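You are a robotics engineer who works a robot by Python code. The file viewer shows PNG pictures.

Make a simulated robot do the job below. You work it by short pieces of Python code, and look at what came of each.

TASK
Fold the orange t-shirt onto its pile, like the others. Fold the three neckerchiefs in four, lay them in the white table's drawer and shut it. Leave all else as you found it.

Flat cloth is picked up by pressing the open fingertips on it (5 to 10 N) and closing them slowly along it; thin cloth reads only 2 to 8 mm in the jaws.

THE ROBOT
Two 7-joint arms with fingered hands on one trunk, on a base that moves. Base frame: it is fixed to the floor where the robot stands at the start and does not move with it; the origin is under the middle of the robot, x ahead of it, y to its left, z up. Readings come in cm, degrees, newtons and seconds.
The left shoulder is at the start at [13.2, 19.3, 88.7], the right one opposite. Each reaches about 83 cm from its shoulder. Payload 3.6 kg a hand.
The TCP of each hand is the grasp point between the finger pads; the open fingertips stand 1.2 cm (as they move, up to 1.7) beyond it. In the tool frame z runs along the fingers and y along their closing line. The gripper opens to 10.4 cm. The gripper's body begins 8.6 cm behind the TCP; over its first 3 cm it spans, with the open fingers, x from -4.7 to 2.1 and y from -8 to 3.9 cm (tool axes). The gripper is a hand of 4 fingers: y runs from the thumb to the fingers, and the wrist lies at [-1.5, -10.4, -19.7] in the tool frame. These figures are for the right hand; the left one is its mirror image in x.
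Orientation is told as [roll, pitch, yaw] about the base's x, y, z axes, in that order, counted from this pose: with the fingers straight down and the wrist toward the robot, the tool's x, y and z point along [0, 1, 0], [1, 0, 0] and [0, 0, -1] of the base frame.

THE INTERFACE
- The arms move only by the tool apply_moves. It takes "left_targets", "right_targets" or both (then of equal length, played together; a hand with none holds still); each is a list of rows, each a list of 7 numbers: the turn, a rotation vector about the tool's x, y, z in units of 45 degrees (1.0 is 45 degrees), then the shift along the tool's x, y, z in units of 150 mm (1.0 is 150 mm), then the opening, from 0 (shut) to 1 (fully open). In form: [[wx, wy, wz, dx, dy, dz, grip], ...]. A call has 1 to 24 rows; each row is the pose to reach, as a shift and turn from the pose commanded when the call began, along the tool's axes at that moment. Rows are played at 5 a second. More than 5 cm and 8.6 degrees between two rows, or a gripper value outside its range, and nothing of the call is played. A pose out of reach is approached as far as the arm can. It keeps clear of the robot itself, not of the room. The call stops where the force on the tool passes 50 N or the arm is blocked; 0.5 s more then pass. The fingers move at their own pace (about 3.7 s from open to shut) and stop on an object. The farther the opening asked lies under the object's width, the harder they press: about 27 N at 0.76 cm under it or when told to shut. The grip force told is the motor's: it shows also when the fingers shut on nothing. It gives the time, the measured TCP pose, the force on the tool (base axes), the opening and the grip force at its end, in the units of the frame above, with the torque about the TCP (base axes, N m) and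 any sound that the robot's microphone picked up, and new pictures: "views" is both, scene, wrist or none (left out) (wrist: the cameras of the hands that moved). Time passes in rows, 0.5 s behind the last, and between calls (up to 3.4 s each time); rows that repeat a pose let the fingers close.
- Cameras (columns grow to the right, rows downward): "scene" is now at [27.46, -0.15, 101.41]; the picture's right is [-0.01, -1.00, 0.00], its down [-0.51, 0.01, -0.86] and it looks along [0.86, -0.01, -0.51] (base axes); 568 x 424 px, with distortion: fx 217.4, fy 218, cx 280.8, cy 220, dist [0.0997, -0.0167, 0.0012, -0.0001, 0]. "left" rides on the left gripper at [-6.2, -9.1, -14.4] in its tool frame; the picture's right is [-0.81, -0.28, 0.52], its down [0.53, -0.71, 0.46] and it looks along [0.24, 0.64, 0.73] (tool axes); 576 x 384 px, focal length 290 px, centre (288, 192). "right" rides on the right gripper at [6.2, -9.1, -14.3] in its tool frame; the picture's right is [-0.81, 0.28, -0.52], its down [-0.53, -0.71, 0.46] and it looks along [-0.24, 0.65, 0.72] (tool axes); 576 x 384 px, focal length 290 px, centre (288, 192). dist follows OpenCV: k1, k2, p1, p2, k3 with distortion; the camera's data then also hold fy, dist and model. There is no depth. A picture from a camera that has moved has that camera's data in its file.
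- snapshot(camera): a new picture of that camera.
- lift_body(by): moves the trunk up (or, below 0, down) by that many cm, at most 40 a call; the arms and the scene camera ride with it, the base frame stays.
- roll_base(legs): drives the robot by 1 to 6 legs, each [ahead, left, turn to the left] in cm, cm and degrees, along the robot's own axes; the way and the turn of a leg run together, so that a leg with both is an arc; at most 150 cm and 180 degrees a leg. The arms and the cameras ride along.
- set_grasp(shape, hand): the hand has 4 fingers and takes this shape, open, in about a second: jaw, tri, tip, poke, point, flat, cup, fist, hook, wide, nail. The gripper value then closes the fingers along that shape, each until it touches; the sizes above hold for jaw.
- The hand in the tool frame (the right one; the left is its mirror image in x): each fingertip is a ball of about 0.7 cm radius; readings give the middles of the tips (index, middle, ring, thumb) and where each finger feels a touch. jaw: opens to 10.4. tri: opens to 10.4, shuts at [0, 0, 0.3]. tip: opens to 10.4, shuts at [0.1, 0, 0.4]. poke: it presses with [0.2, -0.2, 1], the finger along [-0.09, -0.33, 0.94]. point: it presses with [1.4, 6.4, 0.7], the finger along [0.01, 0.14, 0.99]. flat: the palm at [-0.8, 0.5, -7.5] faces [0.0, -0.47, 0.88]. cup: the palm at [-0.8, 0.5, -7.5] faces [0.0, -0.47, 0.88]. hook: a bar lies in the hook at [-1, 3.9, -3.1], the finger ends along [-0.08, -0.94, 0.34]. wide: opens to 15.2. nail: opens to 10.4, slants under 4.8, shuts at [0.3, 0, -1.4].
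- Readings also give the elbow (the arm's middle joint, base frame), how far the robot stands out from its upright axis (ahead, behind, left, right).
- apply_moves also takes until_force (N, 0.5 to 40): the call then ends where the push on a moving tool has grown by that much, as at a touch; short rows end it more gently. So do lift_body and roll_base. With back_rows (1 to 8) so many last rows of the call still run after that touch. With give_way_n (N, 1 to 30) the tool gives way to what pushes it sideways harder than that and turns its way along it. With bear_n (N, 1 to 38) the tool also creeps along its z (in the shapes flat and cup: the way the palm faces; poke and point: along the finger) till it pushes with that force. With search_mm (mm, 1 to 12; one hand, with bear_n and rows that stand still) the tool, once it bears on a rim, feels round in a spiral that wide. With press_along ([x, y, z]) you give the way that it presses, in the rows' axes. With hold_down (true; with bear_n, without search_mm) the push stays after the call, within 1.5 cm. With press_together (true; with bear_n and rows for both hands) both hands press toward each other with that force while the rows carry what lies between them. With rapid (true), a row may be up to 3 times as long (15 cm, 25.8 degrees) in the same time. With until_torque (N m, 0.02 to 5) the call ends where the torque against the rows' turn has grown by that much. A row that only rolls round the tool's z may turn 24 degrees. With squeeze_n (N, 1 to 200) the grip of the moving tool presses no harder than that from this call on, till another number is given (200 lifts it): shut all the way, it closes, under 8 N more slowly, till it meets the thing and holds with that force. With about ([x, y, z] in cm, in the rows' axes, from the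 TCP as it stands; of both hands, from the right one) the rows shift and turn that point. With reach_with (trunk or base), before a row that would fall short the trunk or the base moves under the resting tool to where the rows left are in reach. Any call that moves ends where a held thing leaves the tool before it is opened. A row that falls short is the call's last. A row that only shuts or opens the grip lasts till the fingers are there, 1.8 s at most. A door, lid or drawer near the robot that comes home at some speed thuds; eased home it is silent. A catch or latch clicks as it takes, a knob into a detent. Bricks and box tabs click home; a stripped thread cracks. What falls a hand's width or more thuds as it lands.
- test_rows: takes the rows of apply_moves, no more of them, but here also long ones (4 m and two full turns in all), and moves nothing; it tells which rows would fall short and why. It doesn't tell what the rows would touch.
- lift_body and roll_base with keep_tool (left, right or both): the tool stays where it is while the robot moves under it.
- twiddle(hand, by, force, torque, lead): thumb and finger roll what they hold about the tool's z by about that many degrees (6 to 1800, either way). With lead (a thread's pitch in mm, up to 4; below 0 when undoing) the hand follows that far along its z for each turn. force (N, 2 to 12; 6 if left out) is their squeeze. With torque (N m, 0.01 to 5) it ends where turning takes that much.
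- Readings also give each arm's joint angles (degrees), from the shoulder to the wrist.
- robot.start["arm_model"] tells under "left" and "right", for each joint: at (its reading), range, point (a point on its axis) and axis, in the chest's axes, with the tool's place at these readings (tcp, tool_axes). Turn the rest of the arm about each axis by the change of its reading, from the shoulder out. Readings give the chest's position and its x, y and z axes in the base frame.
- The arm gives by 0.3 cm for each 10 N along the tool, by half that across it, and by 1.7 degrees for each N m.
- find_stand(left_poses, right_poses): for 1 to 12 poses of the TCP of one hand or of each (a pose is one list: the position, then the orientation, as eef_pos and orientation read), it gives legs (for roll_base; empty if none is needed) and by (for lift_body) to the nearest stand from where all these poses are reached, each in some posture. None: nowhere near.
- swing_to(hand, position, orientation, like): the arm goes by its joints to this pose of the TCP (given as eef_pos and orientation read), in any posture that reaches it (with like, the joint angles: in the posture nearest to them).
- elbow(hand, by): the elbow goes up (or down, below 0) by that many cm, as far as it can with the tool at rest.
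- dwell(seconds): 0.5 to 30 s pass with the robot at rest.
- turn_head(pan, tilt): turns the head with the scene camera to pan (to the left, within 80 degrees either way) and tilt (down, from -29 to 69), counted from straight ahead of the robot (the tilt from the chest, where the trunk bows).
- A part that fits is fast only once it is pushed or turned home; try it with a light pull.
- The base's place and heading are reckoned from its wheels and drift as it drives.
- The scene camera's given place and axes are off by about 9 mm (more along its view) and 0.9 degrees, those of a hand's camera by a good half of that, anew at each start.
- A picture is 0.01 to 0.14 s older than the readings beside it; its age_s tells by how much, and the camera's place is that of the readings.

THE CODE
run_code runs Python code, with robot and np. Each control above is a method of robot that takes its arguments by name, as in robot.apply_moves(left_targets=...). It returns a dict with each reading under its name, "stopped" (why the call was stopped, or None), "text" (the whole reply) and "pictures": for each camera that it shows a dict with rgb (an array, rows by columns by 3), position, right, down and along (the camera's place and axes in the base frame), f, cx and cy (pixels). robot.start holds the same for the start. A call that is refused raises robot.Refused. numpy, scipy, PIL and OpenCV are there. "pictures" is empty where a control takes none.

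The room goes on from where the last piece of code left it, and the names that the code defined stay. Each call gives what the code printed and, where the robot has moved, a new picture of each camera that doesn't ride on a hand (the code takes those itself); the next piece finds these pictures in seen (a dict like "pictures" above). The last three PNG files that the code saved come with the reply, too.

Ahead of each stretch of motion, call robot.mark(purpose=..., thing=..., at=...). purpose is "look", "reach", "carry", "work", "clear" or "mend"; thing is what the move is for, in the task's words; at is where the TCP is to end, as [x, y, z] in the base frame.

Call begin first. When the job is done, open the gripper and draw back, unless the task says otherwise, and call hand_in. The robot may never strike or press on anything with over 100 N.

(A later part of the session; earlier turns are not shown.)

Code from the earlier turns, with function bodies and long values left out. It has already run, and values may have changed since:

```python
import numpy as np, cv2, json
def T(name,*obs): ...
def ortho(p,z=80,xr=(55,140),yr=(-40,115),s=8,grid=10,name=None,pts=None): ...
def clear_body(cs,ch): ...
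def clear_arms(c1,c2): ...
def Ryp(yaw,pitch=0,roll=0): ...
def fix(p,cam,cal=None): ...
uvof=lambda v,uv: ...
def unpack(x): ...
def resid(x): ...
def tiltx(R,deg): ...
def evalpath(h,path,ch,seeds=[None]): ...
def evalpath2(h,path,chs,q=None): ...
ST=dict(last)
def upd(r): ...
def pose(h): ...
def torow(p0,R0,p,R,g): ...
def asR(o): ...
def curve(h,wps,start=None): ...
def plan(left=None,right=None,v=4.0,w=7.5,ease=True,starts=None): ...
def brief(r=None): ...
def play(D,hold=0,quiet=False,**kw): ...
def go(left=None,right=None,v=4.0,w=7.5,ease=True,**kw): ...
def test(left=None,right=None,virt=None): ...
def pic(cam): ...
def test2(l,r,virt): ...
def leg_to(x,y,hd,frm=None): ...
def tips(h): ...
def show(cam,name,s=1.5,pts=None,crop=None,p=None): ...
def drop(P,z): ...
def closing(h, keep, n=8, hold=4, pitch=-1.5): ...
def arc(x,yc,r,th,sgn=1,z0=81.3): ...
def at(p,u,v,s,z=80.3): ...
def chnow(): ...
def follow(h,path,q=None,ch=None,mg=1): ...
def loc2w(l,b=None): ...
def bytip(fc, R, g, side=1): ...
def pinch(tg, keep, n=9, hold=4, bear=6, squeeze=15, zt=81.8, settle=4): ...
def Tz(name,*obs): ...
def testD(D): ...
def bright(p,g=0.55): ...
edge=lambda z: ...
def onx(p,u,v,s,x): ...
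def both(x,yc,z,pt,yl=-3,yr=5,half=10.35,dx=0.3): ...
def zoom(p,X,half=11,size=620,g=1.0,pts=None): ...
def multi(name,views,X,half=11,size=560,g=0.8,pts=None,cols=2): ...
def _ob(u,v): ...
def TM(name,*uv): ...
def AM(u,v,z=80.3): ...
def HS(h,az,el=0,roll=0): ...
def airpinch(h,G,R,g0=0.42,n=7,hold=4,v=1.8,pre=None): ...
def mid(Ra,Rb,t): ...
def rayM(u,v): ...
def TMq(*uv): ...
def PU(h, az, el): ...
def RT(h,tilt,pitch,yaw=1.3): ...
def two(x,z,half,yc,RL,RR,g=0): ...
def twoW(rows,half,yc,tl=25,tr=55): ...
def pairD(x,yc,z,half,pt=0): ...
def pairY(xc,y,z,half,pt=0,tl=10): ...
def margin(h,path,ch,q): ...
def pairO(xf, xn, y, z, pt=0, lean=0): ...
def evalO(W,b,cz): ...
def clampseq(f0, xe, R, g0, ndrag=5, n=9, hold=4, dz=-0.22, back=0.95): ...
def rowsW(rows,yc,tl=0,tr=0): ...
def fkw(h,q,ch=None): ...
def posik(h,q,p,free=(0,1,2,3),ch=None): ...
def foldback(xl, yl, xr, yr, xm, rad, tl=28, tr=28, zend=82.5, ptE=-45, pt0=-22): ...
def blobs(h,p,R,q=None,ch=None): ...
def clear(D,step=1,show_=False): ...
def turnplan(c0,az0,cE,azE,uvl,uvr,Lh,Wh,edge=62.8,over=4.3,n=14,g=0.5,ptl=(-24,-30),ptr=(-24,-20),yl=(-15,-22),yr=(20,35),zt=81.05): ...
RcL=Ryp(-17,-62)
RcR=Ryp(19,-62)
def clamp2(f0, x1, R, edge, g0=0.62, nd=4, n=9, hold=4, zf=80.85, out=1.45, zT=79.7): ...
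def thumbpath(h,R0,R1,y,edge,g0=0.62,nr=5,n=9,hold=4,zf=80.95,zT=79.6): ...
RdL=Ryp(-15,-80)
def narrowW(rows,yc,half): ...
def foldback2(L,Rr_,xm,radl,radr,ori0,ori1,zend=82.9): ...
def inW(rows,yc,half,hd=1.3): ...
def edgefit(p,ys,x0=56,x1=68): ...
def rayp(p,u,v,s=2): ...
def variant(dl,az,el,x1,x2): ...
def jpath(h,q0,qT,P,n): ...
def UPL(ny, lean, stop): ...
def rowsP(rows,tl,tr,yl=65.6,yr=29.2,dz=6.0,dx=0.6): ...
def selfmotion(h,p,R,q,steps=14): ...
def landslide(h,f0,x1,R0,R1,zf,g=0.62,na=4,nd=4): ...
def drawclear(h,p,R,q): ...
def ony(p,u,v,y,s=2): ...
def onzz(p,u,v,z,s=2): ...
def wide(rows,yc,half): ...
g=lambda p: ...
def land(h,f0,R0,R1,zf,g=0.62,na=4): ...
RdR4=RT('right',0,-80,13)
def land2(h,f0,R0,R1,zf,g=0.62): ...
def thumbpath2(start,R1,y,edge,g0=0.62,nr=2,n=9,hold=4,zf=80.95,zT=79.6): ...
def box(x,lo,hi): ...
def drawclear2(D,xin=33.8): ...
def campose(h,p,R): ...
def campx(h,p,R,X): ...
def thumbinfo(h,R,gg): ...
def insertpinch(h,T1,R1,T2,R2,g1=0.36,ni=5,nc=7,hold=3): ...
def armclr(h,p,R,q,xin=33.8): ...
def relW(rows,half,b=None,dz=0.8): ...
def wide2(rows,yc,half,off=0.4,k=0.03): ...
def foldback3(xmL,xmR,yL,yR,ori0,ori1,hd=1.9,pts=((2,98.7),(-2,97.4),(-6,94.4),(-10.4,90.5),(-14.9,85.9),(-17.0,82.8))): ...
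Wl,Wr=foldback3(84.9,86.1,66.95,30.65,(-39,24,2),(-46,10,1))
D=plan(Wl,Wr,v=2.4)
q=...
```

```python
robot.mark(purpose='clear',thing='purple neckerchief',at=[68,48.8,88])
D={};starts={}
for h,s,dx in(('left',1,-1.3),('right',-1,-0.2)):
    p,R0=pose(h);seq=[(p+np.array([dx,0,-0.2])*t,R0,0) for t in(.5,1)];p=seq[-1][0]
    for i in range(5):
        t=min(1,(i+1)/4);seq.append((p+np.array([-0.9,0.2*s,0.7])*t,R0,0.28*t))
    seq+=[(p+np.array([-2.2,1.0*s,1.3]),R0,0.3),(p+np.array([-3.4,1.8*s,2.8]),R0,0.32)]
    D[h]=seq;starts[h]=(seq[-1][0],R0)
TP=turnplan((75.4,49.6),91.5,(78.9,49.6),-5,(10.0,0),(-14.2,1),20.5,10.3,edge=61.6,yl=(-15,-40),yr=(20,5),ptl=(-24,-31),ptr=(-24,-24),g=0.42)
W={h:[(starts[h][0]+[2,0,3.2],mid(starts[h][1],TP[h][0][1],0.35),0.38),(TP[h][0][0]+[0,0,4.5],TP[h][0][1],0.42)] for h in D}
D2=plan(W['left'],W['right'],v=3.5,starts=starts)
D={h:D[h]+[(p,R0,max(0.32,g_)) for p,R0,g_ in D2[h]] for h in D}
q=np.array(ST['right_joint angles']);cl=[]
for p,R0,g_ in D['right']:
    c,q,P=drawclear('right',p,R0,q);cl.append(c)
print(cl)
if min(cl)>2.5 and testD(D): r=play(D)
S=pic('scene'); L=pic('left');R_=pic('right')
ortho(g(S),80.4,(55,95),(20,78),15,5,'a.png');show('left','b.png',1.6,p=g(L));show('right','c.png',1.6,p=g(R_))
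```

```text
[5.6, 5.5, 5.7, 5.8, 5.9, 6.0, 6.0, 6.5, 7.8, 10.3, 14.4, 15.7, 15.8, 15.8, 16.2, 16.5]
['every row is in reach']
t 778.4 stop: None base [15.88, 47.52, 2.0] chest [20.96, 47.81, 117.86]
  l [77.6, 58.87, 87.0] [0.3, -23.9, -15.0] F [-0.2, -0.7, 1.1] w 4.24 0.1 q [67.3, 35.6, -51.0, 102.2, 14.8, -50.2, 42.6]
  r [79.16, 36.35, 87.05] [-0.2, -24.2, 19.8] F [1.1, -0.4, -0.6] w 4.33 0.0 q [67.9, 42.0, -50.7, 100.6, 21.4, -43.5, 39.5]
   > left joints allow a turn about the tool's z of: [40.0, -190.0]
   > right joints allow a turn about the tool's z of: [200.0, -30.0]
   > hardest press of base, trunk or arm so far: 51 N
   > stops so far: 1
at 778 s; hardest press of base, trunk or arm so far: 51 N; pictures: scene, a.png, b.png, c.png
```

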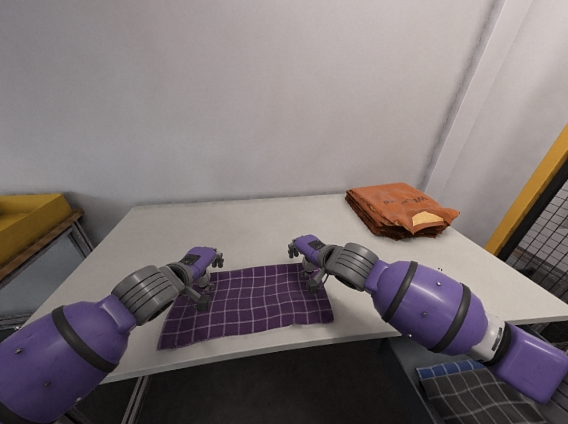

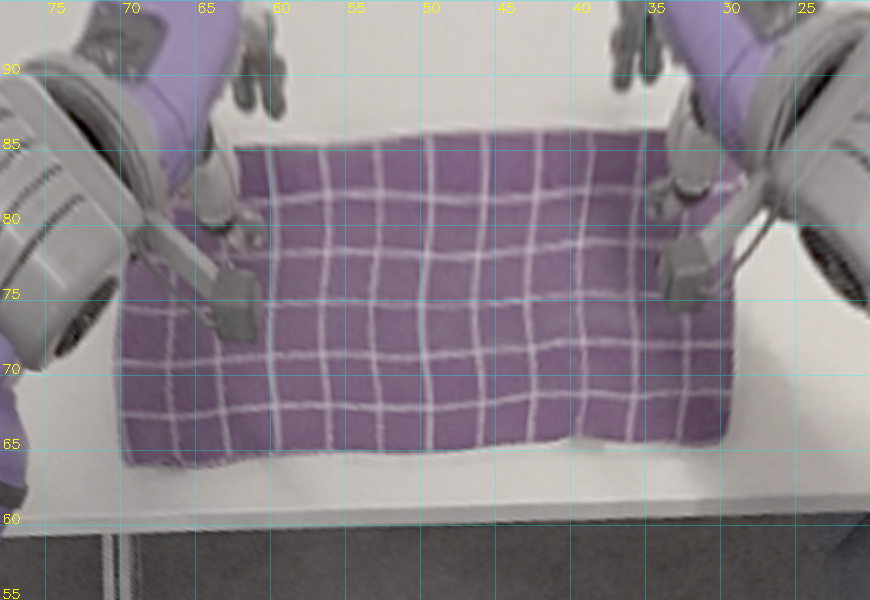

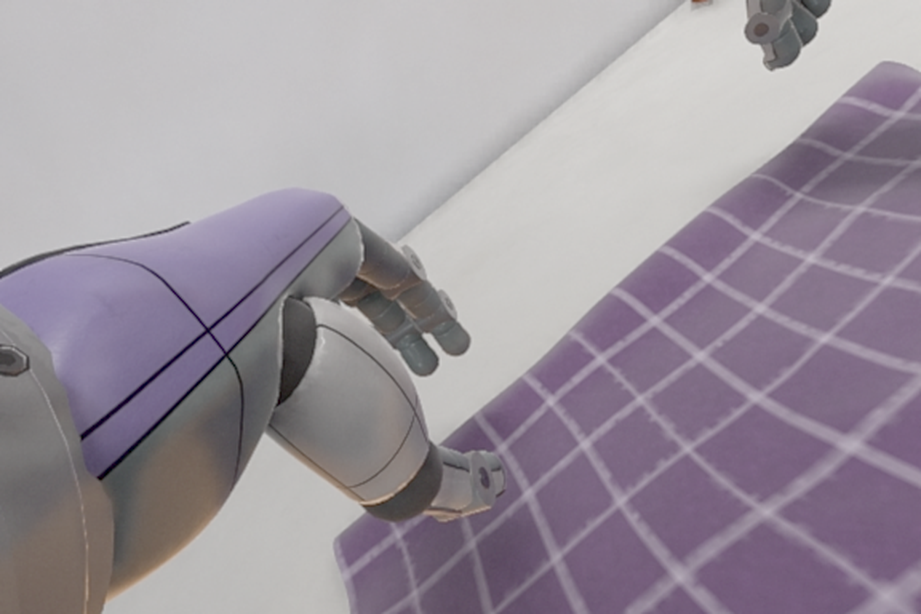

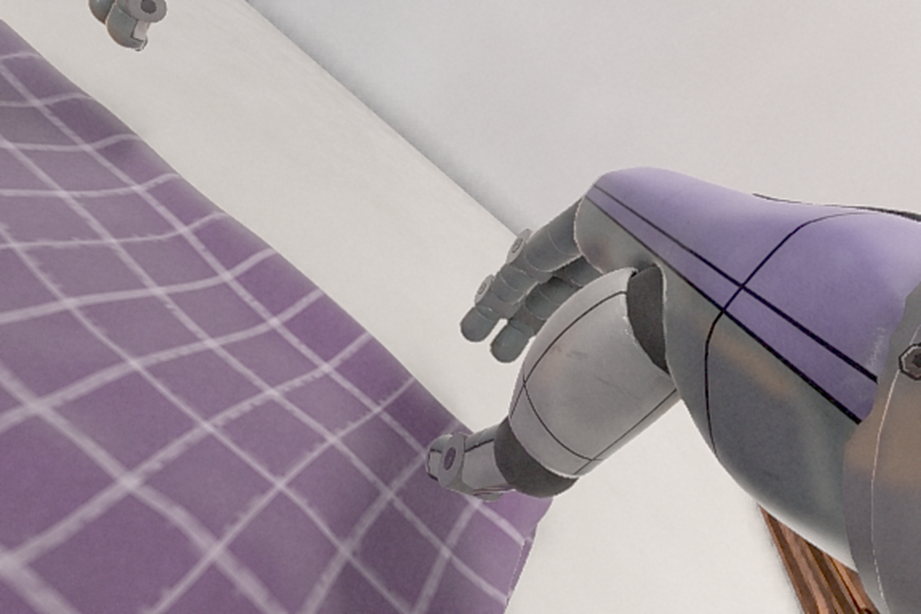

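```python
print([float(x[0]) for x in clear(TP,2)])
q=np.array(ST['right_joint angles']);cl=[]
for p,R0,g_ in TP['right'][::2]:
    c,q,P=drawclear('right',p,R0,q);cl.append(c)
print(cl);ok=testD(TP)
if ok and min(cl)>2.5:
    robot.mark(purpose='work',thing='purple neckerchief (turn the strip)',at=TP['left'][-1][0].round(1).tolist())
    r=play({h:[(x[0][0]+[0,0,dz],x[0][1],0.42) for dz in(2.6,1.0,0.2,0)] for h,x in TP.items()},quiet=True)
    print(r['left_force'],r['right_force'],tips('left')[3].round(2),tips('right')[3].round(2))
    D={h:[x[0]]*3+x[1:] for h,x in TP.items()}
    ax={h:pose(h)[1].T@np.array([0,0,-1.]) for h in D}
    r=play(D,bear_n=5,press_along=((ax['left']+ax['right'])/2).round(3).tolist())
    print(tips('left')[3].round(2),tips('right')[3].round(2))
S=pic('scene'); L=pic('left');R_=pic('right')
ortho(g(S),80.4,(52,105),(22,78),13,5,'a.png')
```

```text
[13.8, 14.1, 14.5, 13.4, 9.4, 5.6, 2.5, 0.8]
[14.3, 13.3, 11.9, 10.3, 8.5, 6.9, 6.3, 6.8]
['every row is in reach']
[-0.6, -0.7, 1.3] [1.3, -0.7, 1.4] [75.09 59.59 81.01] [76.69 35.45 81.09]
t 783.6 stop: None base [15.89, 47.52, 2.0] chest [20.89, 47.81, 117.92]
  l [90.71, 47.28, 82.63] [0.2, -30.8, -39.7] F [0.0, -0.4, 3.8] w 4.33 0.0 q [104.6, -0.6, -139.9, 24.7, 61.8, 22.0, 60.3]
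  r [67.16, 50.05, 82.7] [-0.1, -24.2, 4.9] F [0.6, -1.4, 4.4] w 4.45 0.1 q [46.5, 14.4, -51.4, 112.5, -23.9, -73.5, 53.3]
   > left_touch: [-, -, -, [-0.28, -3.18, 1.12]]
   > left joints allow a turn about the tool's z of: [0.0, -10.0]
   > right joints allow a turn about the tool's z of: [60.0, -190.0]
   > hardest press of base, trunk or arm so far: 51 N
   > stops so far: 1
[89.05 48.77 80.92] [64.45 49.91 81.1 ]
at 784 s; hardest press of base, trunk or arm so far: 51 N; pictures: scene, a.png
```

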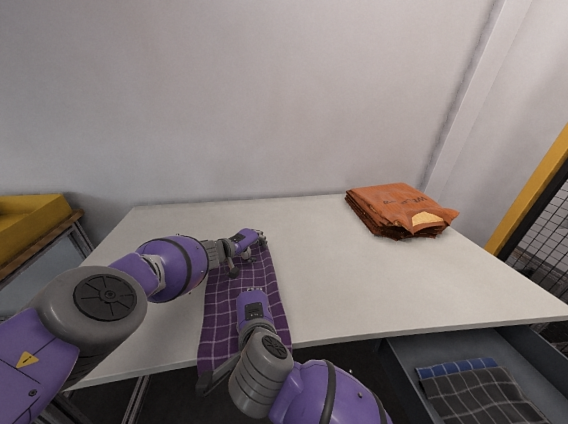

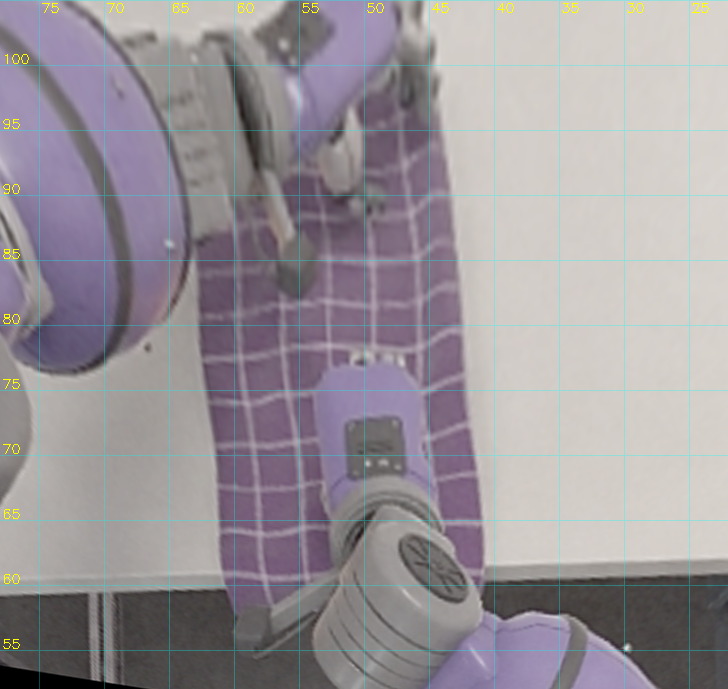

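```python
pl,Rl=pose('left');pr,Rr0=pose('right')
FL=np.array([57.5,58.0,82.7]);FR=np.array([57.8,43.5,82.7])
Wl=[(pl+[-1.2,0.5,2.6],Rl,0.42),([76,55.5,90],mid(Rl,RcL,.35),0.48),([59,59,88],RcL,0.6),(bytip(FL,RcL,0.62),RcL,0.62)]
Wr=[(pr+[-0.6,-0.3,2.6],Rr0,0.42),([60,43.5,87.5],mid(Rr0,RcR,.6),0.52),([56,42.7,83],RcR,0.62),(bytip(FR,RcR,0.62),RcR,0.62)]
D=plan(Wl,Wr,v=4);print(len(D['left']),[float(x[0]) for x in clear(D,2)])
q=np.array(ST['right_joint angles']);cl=[]
for p,R0,g_ in D['right'][::2]+D['right'][-1:]:
    c,q,P=drawclear('right',p,R0,q);cl.append(c)
print(cl)
if min(cl)>2.5 and testD(D):
    robot.mark(purpose='reach',thing='purple neckerchief (near end of the folded strip)',at=np.round(Wr[-1][0],1).tolist())
    r=play(D)
    S=pic('scene');L=pic('left');R_=pic('right')
    ortho(g(S),80.3,(52,108),(28,74),s=16,grid=5,name='a.png')
    show('left','b.png',1.6,p=g(L));show('right','c.png',1.6,p=g(R_));print(edgefit(S,[30,35,66,70]))
```

```text
13 [0.6, 3.6, 9.3, 11.7, 11.5, 9.8, 8.9]
[6.9, 5.0, 7.6, 8.4, 7.6, 5.6, 4.8, 4.8]
['every row is in reach']
t 787.5 stop: None base [15.89, 47.52, 2.0] chest [20.96, 47.82, 117.88]
  l [55.41, 58.75, 79.14] [-0.3, -62.2, -16.8] F [-1.1, -1.3, 2.1] w 6.43 0.0 q [-4.3, 9.5, -9.2, 108.5, -13.4, 25.1, 16.2]
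  r [55.73, 42.78, 79.13] [0.1, -61.9, 19.1] F [1.4, -1.0, -0.8] w 6.31 0.0 q [19.1, 37.8, -55.5, 108.3, -107.0, -49.1, 123.7]
   > left joints allow a turn about the tool's z of: [90.0, -20.0]
   > right joints allow a turn about the tool's z of: [100.0, -260.0]
   > hardest press of base, trunk or arm so far: 51 N
   > stops so far: 1
[(30, np.float64(62.1)), (35, np.float64(61.95)), (66, np.float64(61.0)), (70, np.float64(60.85))]
at 787 s; hardest press of base, trunk or arm so far: 51 N; pictures: scene, a.png, b.png, c.png
```

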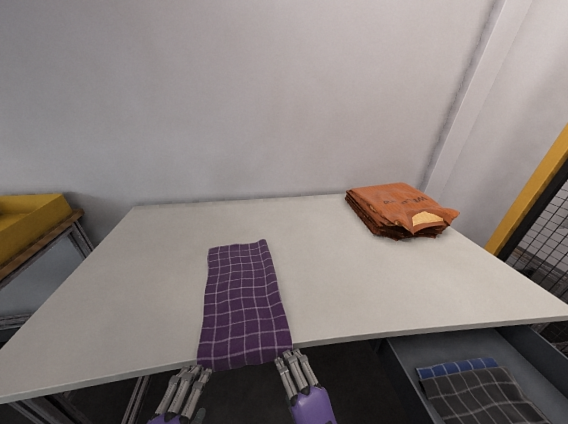

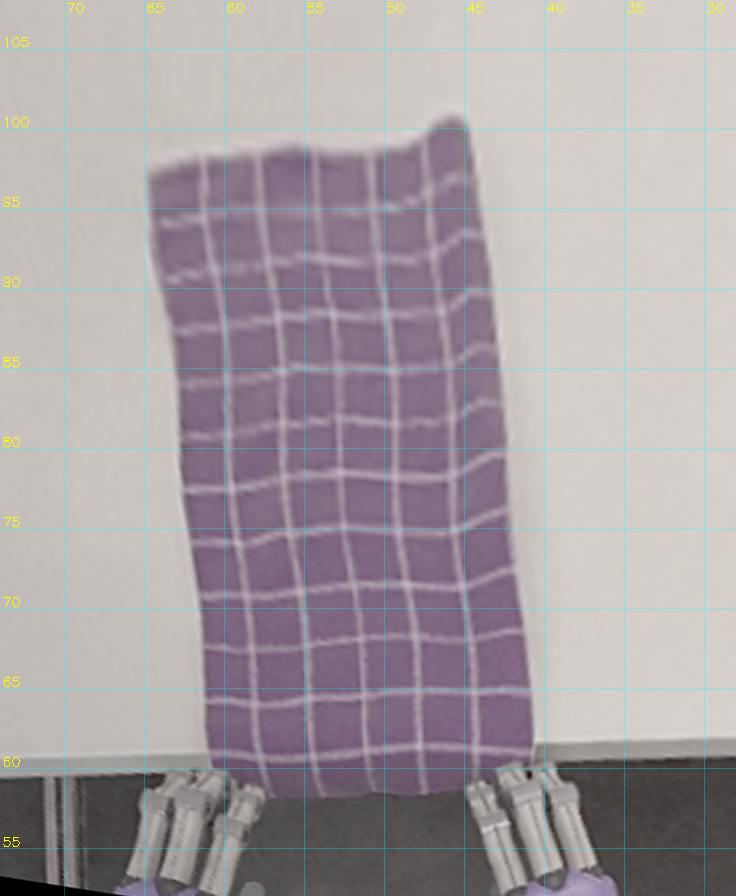

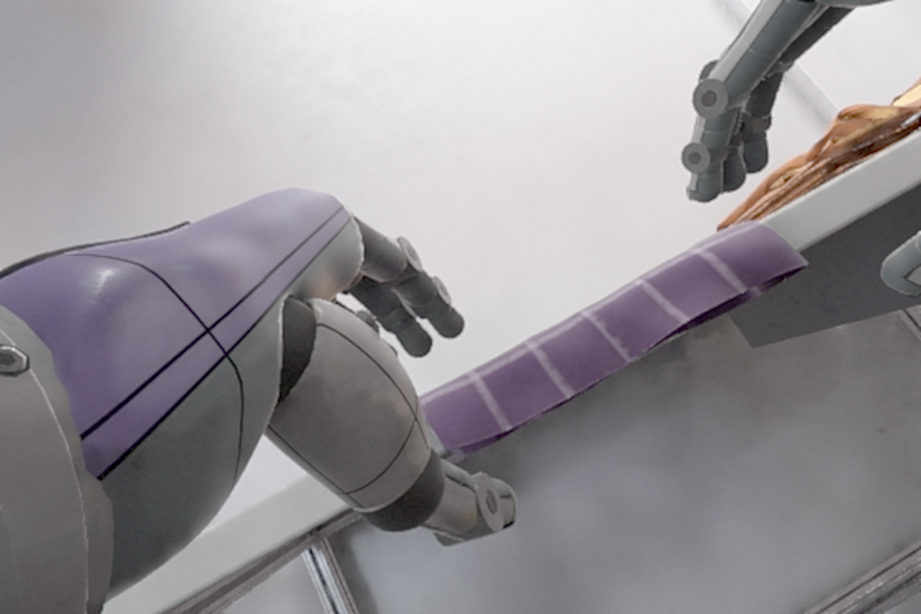

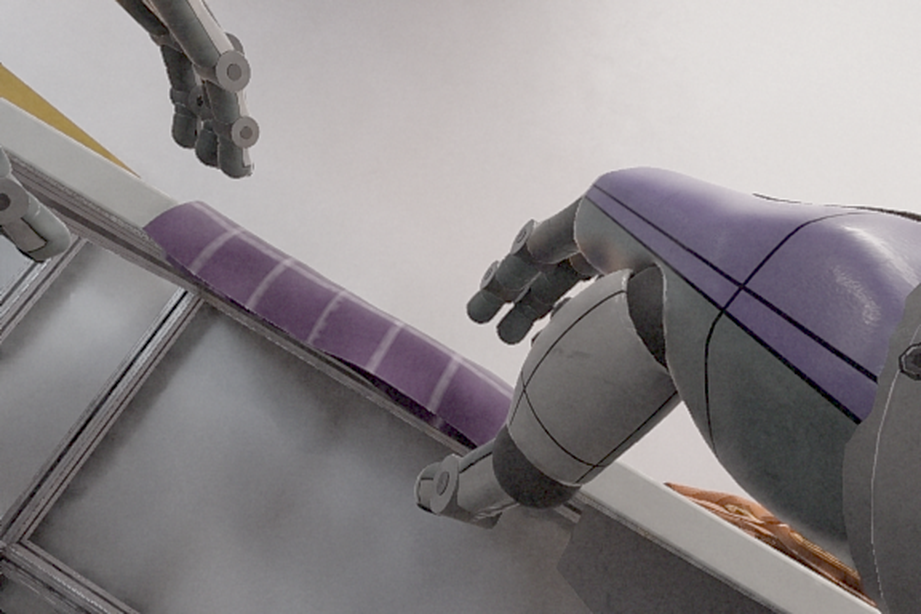

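```python
eL,eR=61.2,61.6;yL,yR=58.1,43.4
R1L=mid(RcL,RdL,.7);R1R=mid(RcR,RdR4,.7)
D={'left':land2('left',(eL+0.9,yL-0.4),RcL,R1L,80.9),'right':land2('right',(eR+0.9,yR+0.3),RcR,R1R,81.05)}
D['left']+=thumbpath2(D['left'][-1],RdL,yL,eL,zf=80.85);D['right']+=thumbpath2(D['right'][-1],RdR4,yR,eR,zf=81.0)
q=np.array(ST['right_joint angles']);cl=[]
for x in D['right']:
    c,q,P=drawclear('right',x[0],x[1],q);cl.append(c)
print(cl,[float(x[0]) for x in clear(D,3)])
print(np.array([(p+R@[0,-(gg*5.2+.72),.3]) for p,R,gg in D['left'][:7]]).round(1).tolist())
if min(cl)>2.3 and testD(D):
    robot.mark(purpose='reach',thing='purple neckerchief (near corners)',at=np.round(D['right'][-1][0],1).tolist())
    r=play(D,squeeze_n=14)
    S=pic('scene');L=pic('left');R_=pic('right')
    ortho(g(S),80.6,(52,88),(32,68),20,5,'a.png')
    show('left','b.png',1.6,p=g(L));show('right','c.png',1.6,p=g(R_));print(tips('left').round(1),tips('right').round(1))
```

```text
[4.0, 3.2, 2.9, 2.9, 2.9, 3.1, 3.1, 3.0, 3.1, 3.1, 3.1, 3.2, 3.2, 3.3, 3.4, 3.4, 3.4, 3.4, 3.4] [7.9, 5.7, 4.5, 4.6, 4.7, 4.7, 4.7]
[[55.2, 59.0, 75.0], [57.3, 58.6, 74.5], [59.5, 58.4, 73.9], [60.0, 58.3, 73.3], [60.4, 58.2, 73.2], [60.8, 58.1, 73.1], [60.8, 58.1, 73.9]]
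['every row is in reach']
t 791.7 stop: None base [15.88, 47.52, 2.0] chest [20.91, 47.81, 117.9]
  l [59.66, 58.16, 80.37] [0.5, -79.9, -15.6] F [-1.9, -1.9, 3.2] w 0.0 13.8 q [8.5, 7.0, -12.5, 89.2, -2.3, 48.4, 4.8]
  r [60.04, 43.39, 80.45] [0.1, -79.9, 12.7] F [-0.2, -1.3, 1.6] w 0.0 14.2 q [28.1, 27.2, -58.4, 88.4, -122.2, -66.7, 136.4]
   > left_mean force: [-1.52, -1.78, 2.8]
   > right_mean force: [0.85, -1.5, -0.01]
   > left joints allow a turn about the tool's z of: [100.0, -20.0]
   > right joints allow a turn about the tool's z of: [90.0, -140.0]
   > hardest press of base, trunk or arm so far: 51 N
   > stops so far: 1
[[60.  57.6 80.7]
 [60.4 59.2 80.7]
 [60.5 60.8 80.5]
 [59.9 58.2 79.4]] [[60.4 44.  80.6]
 [60.9 42.4 80.8]
 [60.7 40.7 80.5]
 [60.3 43.3 79.6]]
at 792 s; hardest press of base, trunk or arm so far: 51 N; pictures: scene, a.png, b.png, c.png
```

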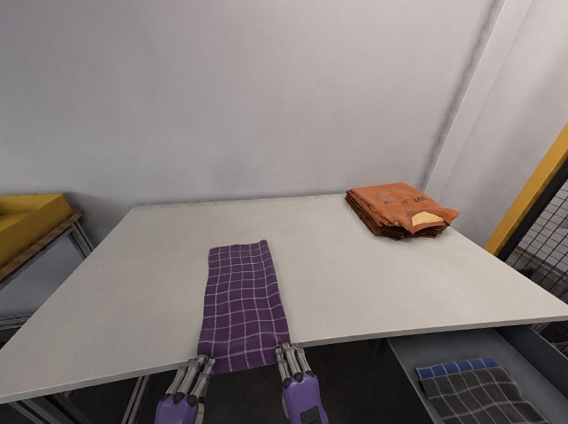

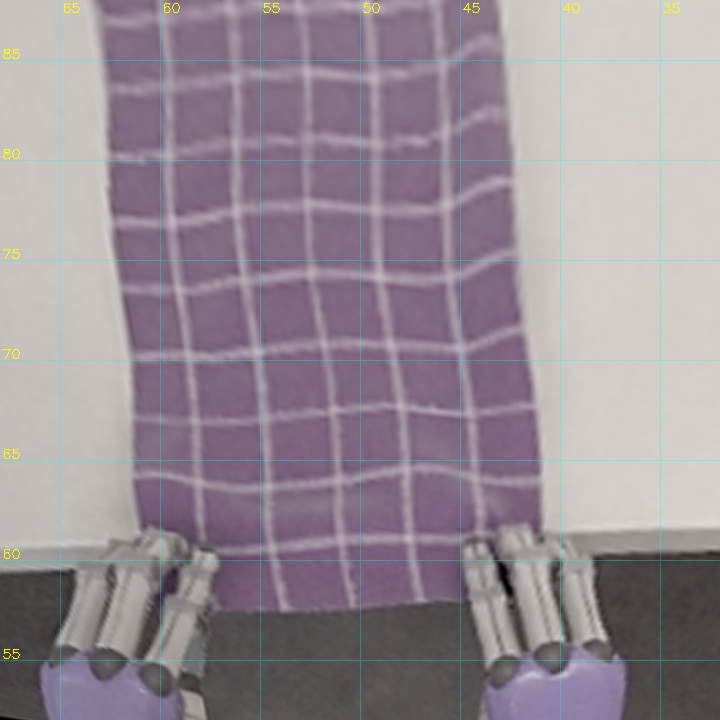

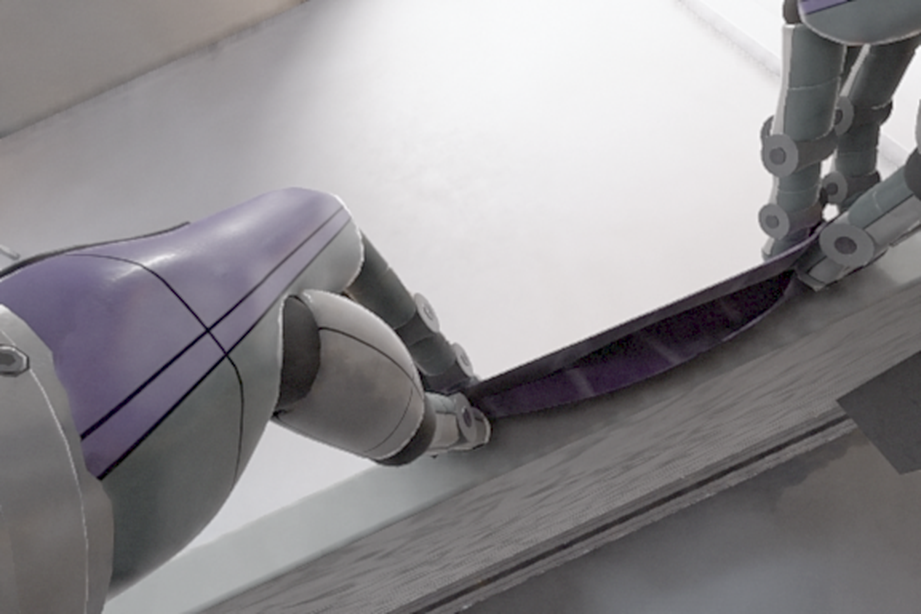

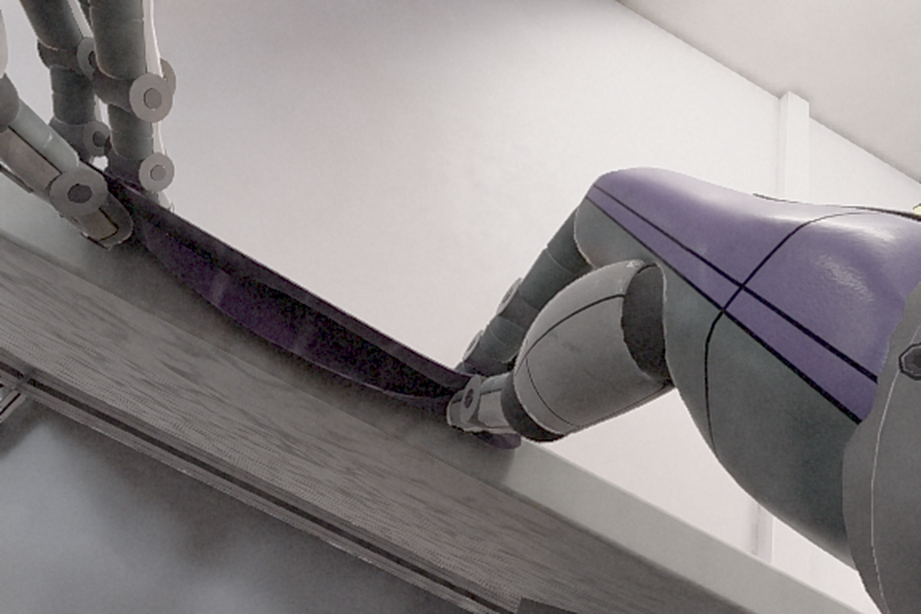

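```python
Wl,Wr=narrowW([(60.1,82.4,-78,1,15),(66,97,-48,10,16),(66,111,-32,24,12),(61.7,120,-22,36,10),(59.4,118.5,-16,38,10),(59.4,114.8,-14,36,10)],51.0,7.4)
D=plan(left=Wl,right=Wr,v=3.2,w=8);print(len(D['left']),[float(x[0]) for x in clear(D,2)])
if testD(D):
    robot.mark(purpose='work',thing='purple neckerchief (second fold)',at=np.round(Wr[-1][0],1).tolist())
    r=play(D)
    S=pic('scene');show('scene','a.png',2,p=g(S))
```

```text
17 [5.7, 8.2, 10.3, 10.5, 10.6, 10.7, 10.8, 10.8, 10.8]
['every row is in reach']
t 795.8 stop: None base [15.89, 47.52, 2.0] chest [20.95, 47.83, 117.88]
  l [59.13, 58.19, 114.75] [-36.0, -14.2, -8.8] F [-0.1, -5.0, 0.8] w 0.0 13.4 q [74.1, 32.8, -4.9, 136.3, 68.3, -97.1, 56.8]
  r [59.36, 43.38, 114.76] [35.7, -14.4, 11.9] F [0.9, 2.1, -0.2] w 0.0 13.9 q [94.0, 56.2, -37.6, 138.3, 70.4, -69.9, 74.6]
   > left joints allow a turn about the tool's z of: [220.0, -150.0]
   > right joints allow a turn about the tool's z of: [150.0, -230.0]
   > hardest press of base, trunk or arm so far: 51 N
   > stops so far: 1
at 796 s; hardest press of base, trunk or arm so far: 51 N; pictures: scene, a.png
```

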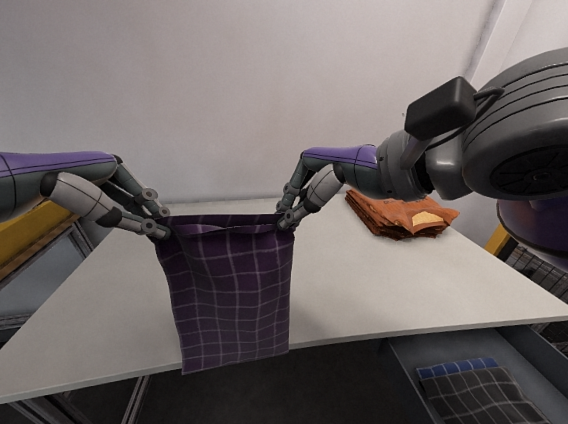

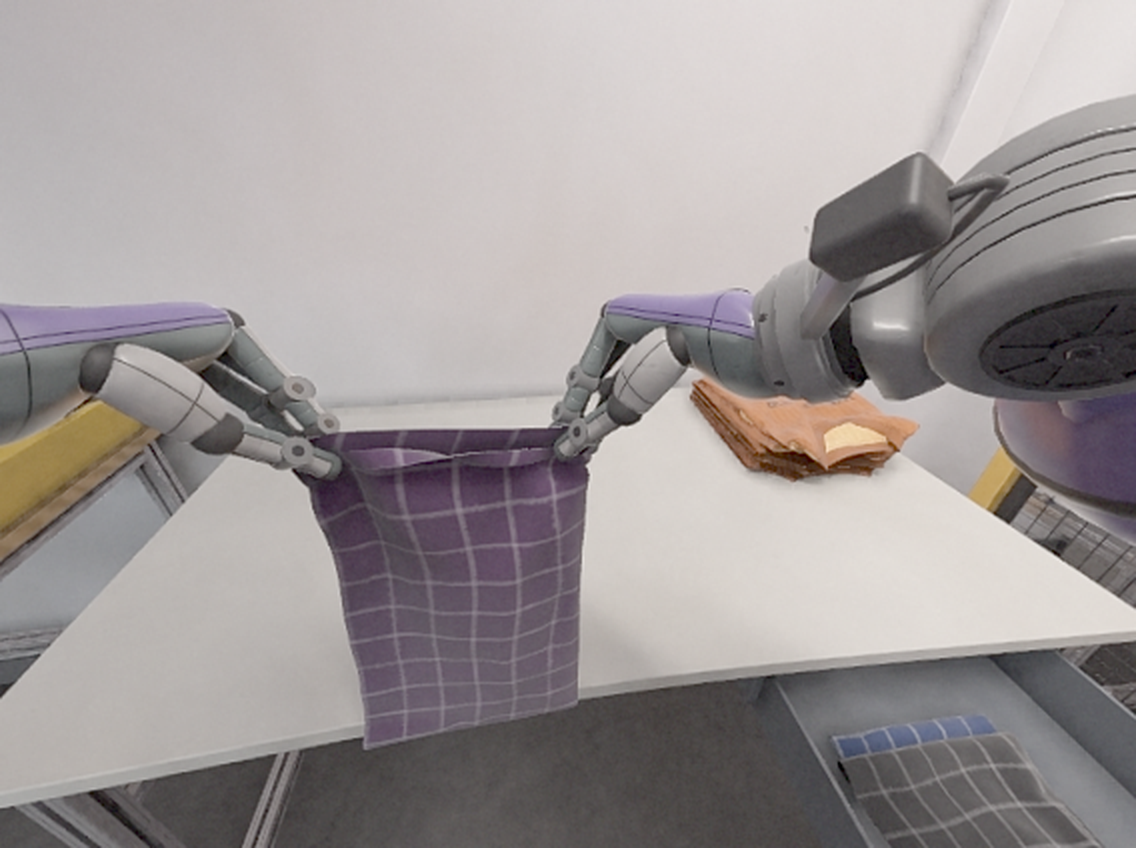

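```python
Wl,Wr=narrowW([(65.5,108.2,-14,28,10),(74.5,103.8,-16,24,10),(81.5,101,-18,21,10),(86.2,100.1,-20,20,10)],50.7,7.2)
D=plan(left=Wl,right=Wr,v=2.6,w=8)
if testD(D):
    robot.mark(purpose='work',thing='purple neckerchief (second fold)',at=np.round(Wr[-1][0],1).tolist())
    r=play(D,hold=1)
    S=pic('scene')
    show('scene','a.png',4,p=g(S),crop=(140,170,380,410));ortho(g(S),80.3,(52,95),(28,74),16,5,'b.png')
```

```text
['every row is in reach']
t 799.4 stop: None base [15.88, 47.52, 2.0] chest [20.96, 47.82, 117.83]
  l [86.1, 58.26, 100.0] [-20.0, -19.8, -8.8] F [-0.5, -2.0, 0.9] w 0.0 14.5 q [80.5, 19.5, -26.8, 80.1, 43.1, -60.8, 17.5]
  r [86.47, 43.68, 99.89] [20.1, -19.7, 11.0] F [1.0, 0.7, -0.6] w 0.0 13.9 q [93.5, 31.0, -56.2, 81.4, 50.0, -47.6, 39.1]
   > left joints allow a turn about the tool's z of: [70.0, -110.0]
   > right joints allow a turn about the tool's z of: [110.0, -70.0]
   > hardest press of base, trunk or arm so far: 51 N
   > stops so far: 1
at 800 s; hardest press of base, trunk or arm so far: 51 N; pictures: scene, a.png, b.png
```

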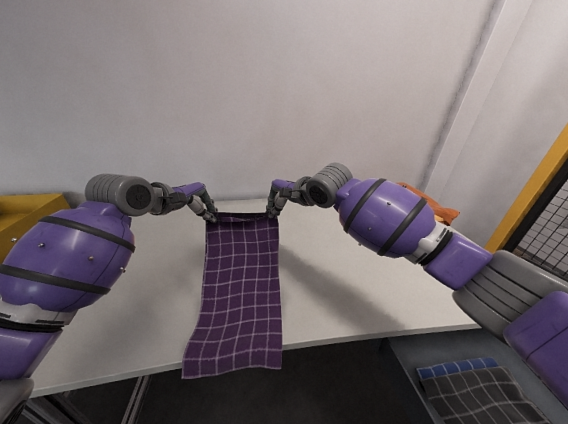

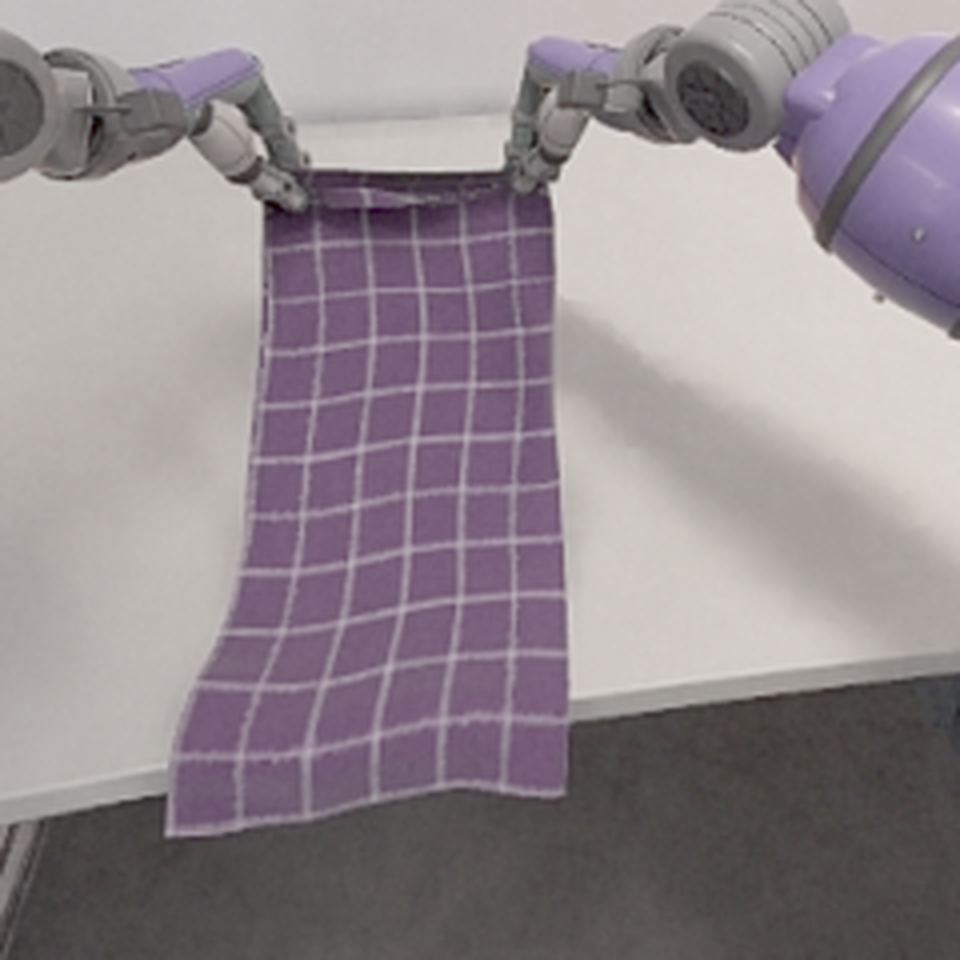

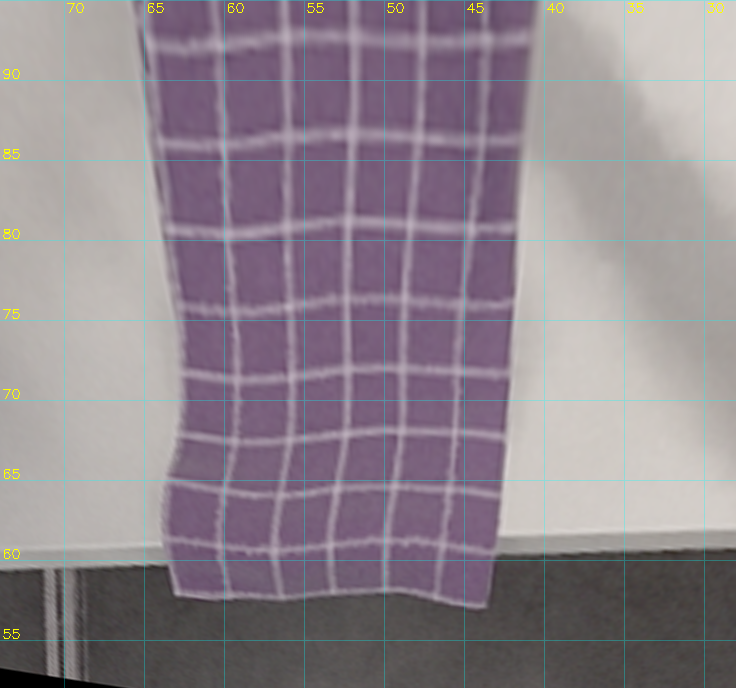

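```python
Wl,Wr=foldback3(78.3,77.8,60.45,45.95,(-22,20,10),(-60,6,14),hd=0.5,pts=((2,98.4),(-2,97.2),(-6,94.2),(-10.4,90.3),(-14.9,85.8),(-17.4,82.5)))
# keep the sideways shift for the later part, where the lower layer lies farther left
for W,h in((Wl,'left'),(Wr,'right')):
    y0=pose(h)[0][1];ye=W[-1][0][1]
    for w,k in zip(W,(0.15,0.3,0.5,0.72,0.92,1)): w[0][1]=y0+(ye-y0)*k
D=plan(left=Wl,right=Wr,v=2.4,w=8);print(len(D['left']),[float(x[0]) for x in clear(D,2)])
q=np.array(ST['right_joint angles']);cl=[]
for x in D['right']:
    c,q,P=drawclear('right',x[0],x[1],q);cl.append(c)
print(cl)
if min(cl)>2.5 and testD(D):
    r=play(D,hold=1)
    S=pic('scene');L=pic('left');R_=pic('right')
    ortho(g(S),80.6,(52,88),(35,71),20,5,'a.png')
    show('left','b.png',1.6,p=g(L));show('right','c.png',1.6,p=g(R_))
```

```text
15 [10.4, 10.4, 10.4, 10.4, 10.4, 9.8, 9.1, 8.3]
[24.7, 23.8, 22.9, 21.4, 19.4, 17.2, 15.0, 12.8, 10.9, 9.3, 8.1, 7.1, 6.2, 6.0, 5.7]
['every row is in reach']
t 803.4 stop: None base [15.89, 47.52, 2.0] chest [20.95, 47.82, 117.92]
  l [60.88, 60.33, 82.46] [-6.3, -60.0, -13.1] F [-1.2, -1.6, 1.9] w 0.0 14.2 q [5.0, 18.5, -12.3, 111.9, 0.5, 12.3, 14.5]
  r [60.42, 46.09, 82.53] [6.8, -59.9, 13.4] F [1.3, -0.5, -1.0] w 0.0 14.3 q [22.2, 30.8, -49.1, 111.7, -94.5, -38.2, 112.6]
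   > left joints allow a turn about the tool's z of: [100.0, -20.0]
   > right joints allow a turn about the tool's z of: [70.0, -50.0]
   > hardest press of base, trunk or arm so far: 51 N
   > stops so far: 1
at 804 s; hardest press of base, trunk or arm so far: 51 N; pictures: scene, a.png, b.png, c.png
```

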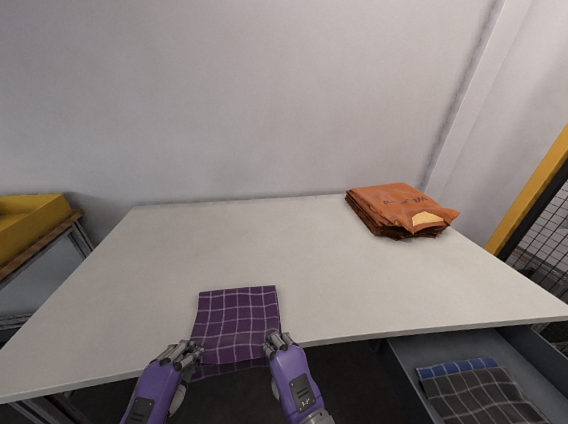

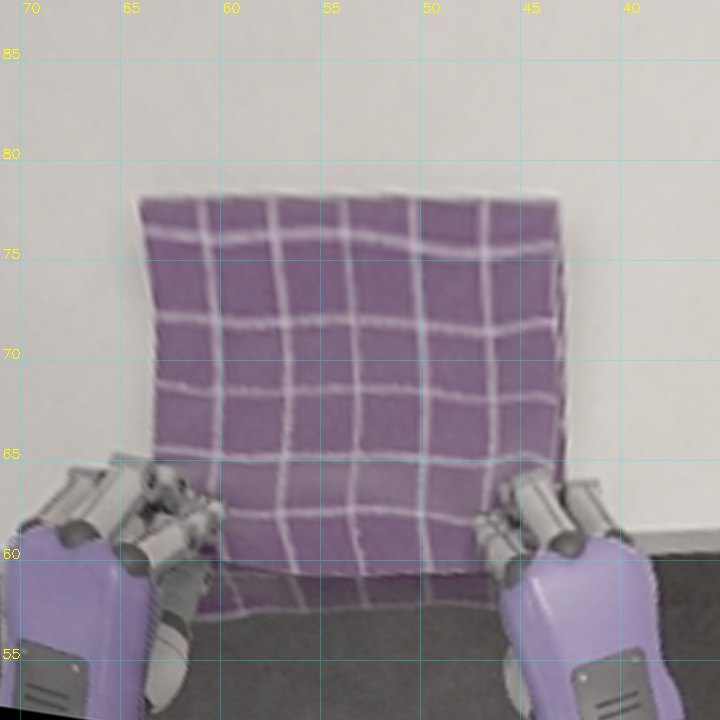

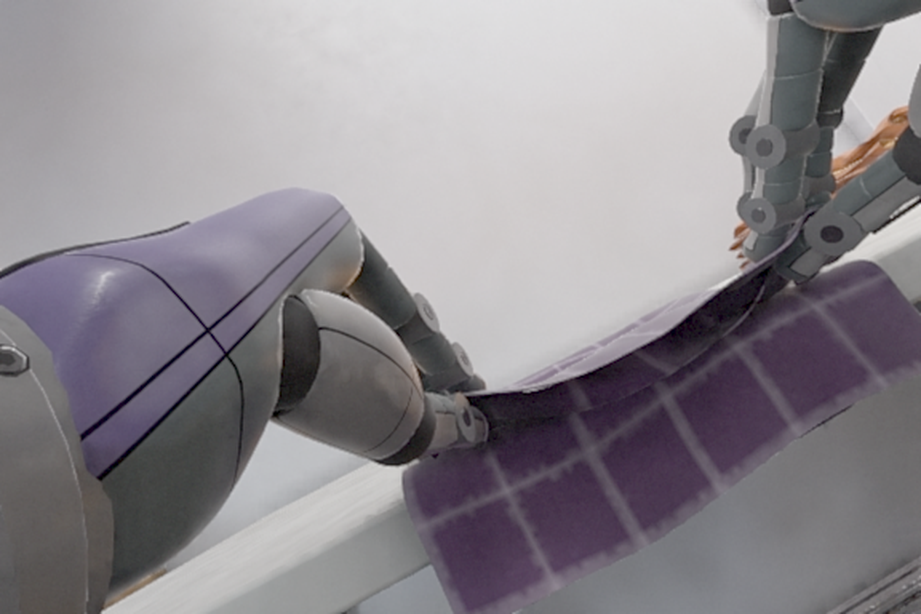

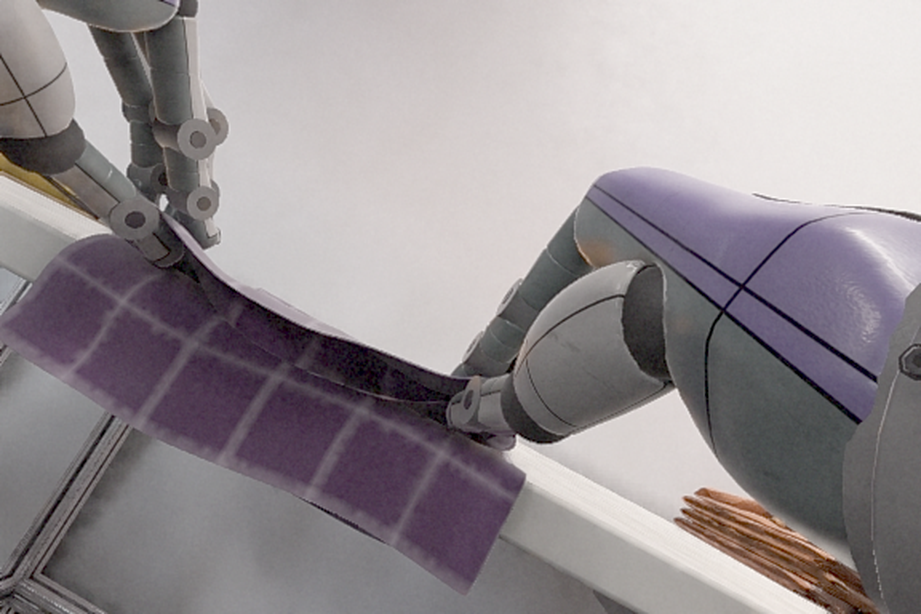

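```python
T('low hem a',(L,553,585,1.6),(R_,65,378,1.6));T('low l1 a',(L,505,492,1.6),(R_,120,303,1.6))
T('low hem c',(L,718,487,1.6),(R_,222,462,1.6));T('low l1 c',(L,664,392,1.6),(R_,275,372,1.6))
T('low hem e',(L,880,385,1.6),(R_,392,547,1.6));T('low l1 e',(L,818,305,1.6),(R_,437,450,1.6))
print(edgefit(S,[30,35,38,72,76]))
```

```text
low hem a [60.29 60.14 75.55] [0.17 0.17]
low l1 a [60.67 60.24 78.88] [0.15 0.15]
low hem c [60.61 53.25 75.61] [0.1 0.1]
low l1 c [60.61 53.23 79.39] [0.1 0.1]
low hem e [60.37 46.11 76.05] [0.01 0.01]
low l1 e [60.62 46.22 79.63] [0.12 0.12]
[(30, np.float64(62.1)), (35, np.float64(61.95)), (38, np.float64(61.8)), (72, np.float64(60.8)), (76, np.float64(60.65))]
at 804 s; hardest press of base, trunk or arm so far: 51 N; pictures: none, as the robot has not moved
```

```python
pl,Rl=pose('left');pr,Rr0=pose('right')
D={'left':[(pl+np.array([-1.6,0.05,0.1])*t,Rl,0) for t in(.25,.5,.75,1)],'right':[(pr+np.array([-1.2,-0.05,0.1])*t,Rr0,0) for t in(.25,.5,.75,1)]}
r=play(D,quiet=True)
S=pic('scene');L=pic('left');R_=pic('right')
ortho(g(S),80.6,(52,88),(35,71),20,5,'a.png')
show('left','b.png',1.6,p=g(L),pts=[[60.29,60.14,75.55],[60.67,60.24,78.88],[60.61,53.25,75.61],[60.61,53.23,79.39],[60.37,46.11,76.05]]);show('right','c.png',1.6,p=g(R_),pts=[[60.29,60.14,75.55],[60.61,53.25,75.61],[60.37,46.11,76.05],[60.62,46.22,79.63]])
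```

```text
at 805 s; hardest press of base, trunk or arm so far: 51 N; pictures: scene, a.png, b.png, c.png
```

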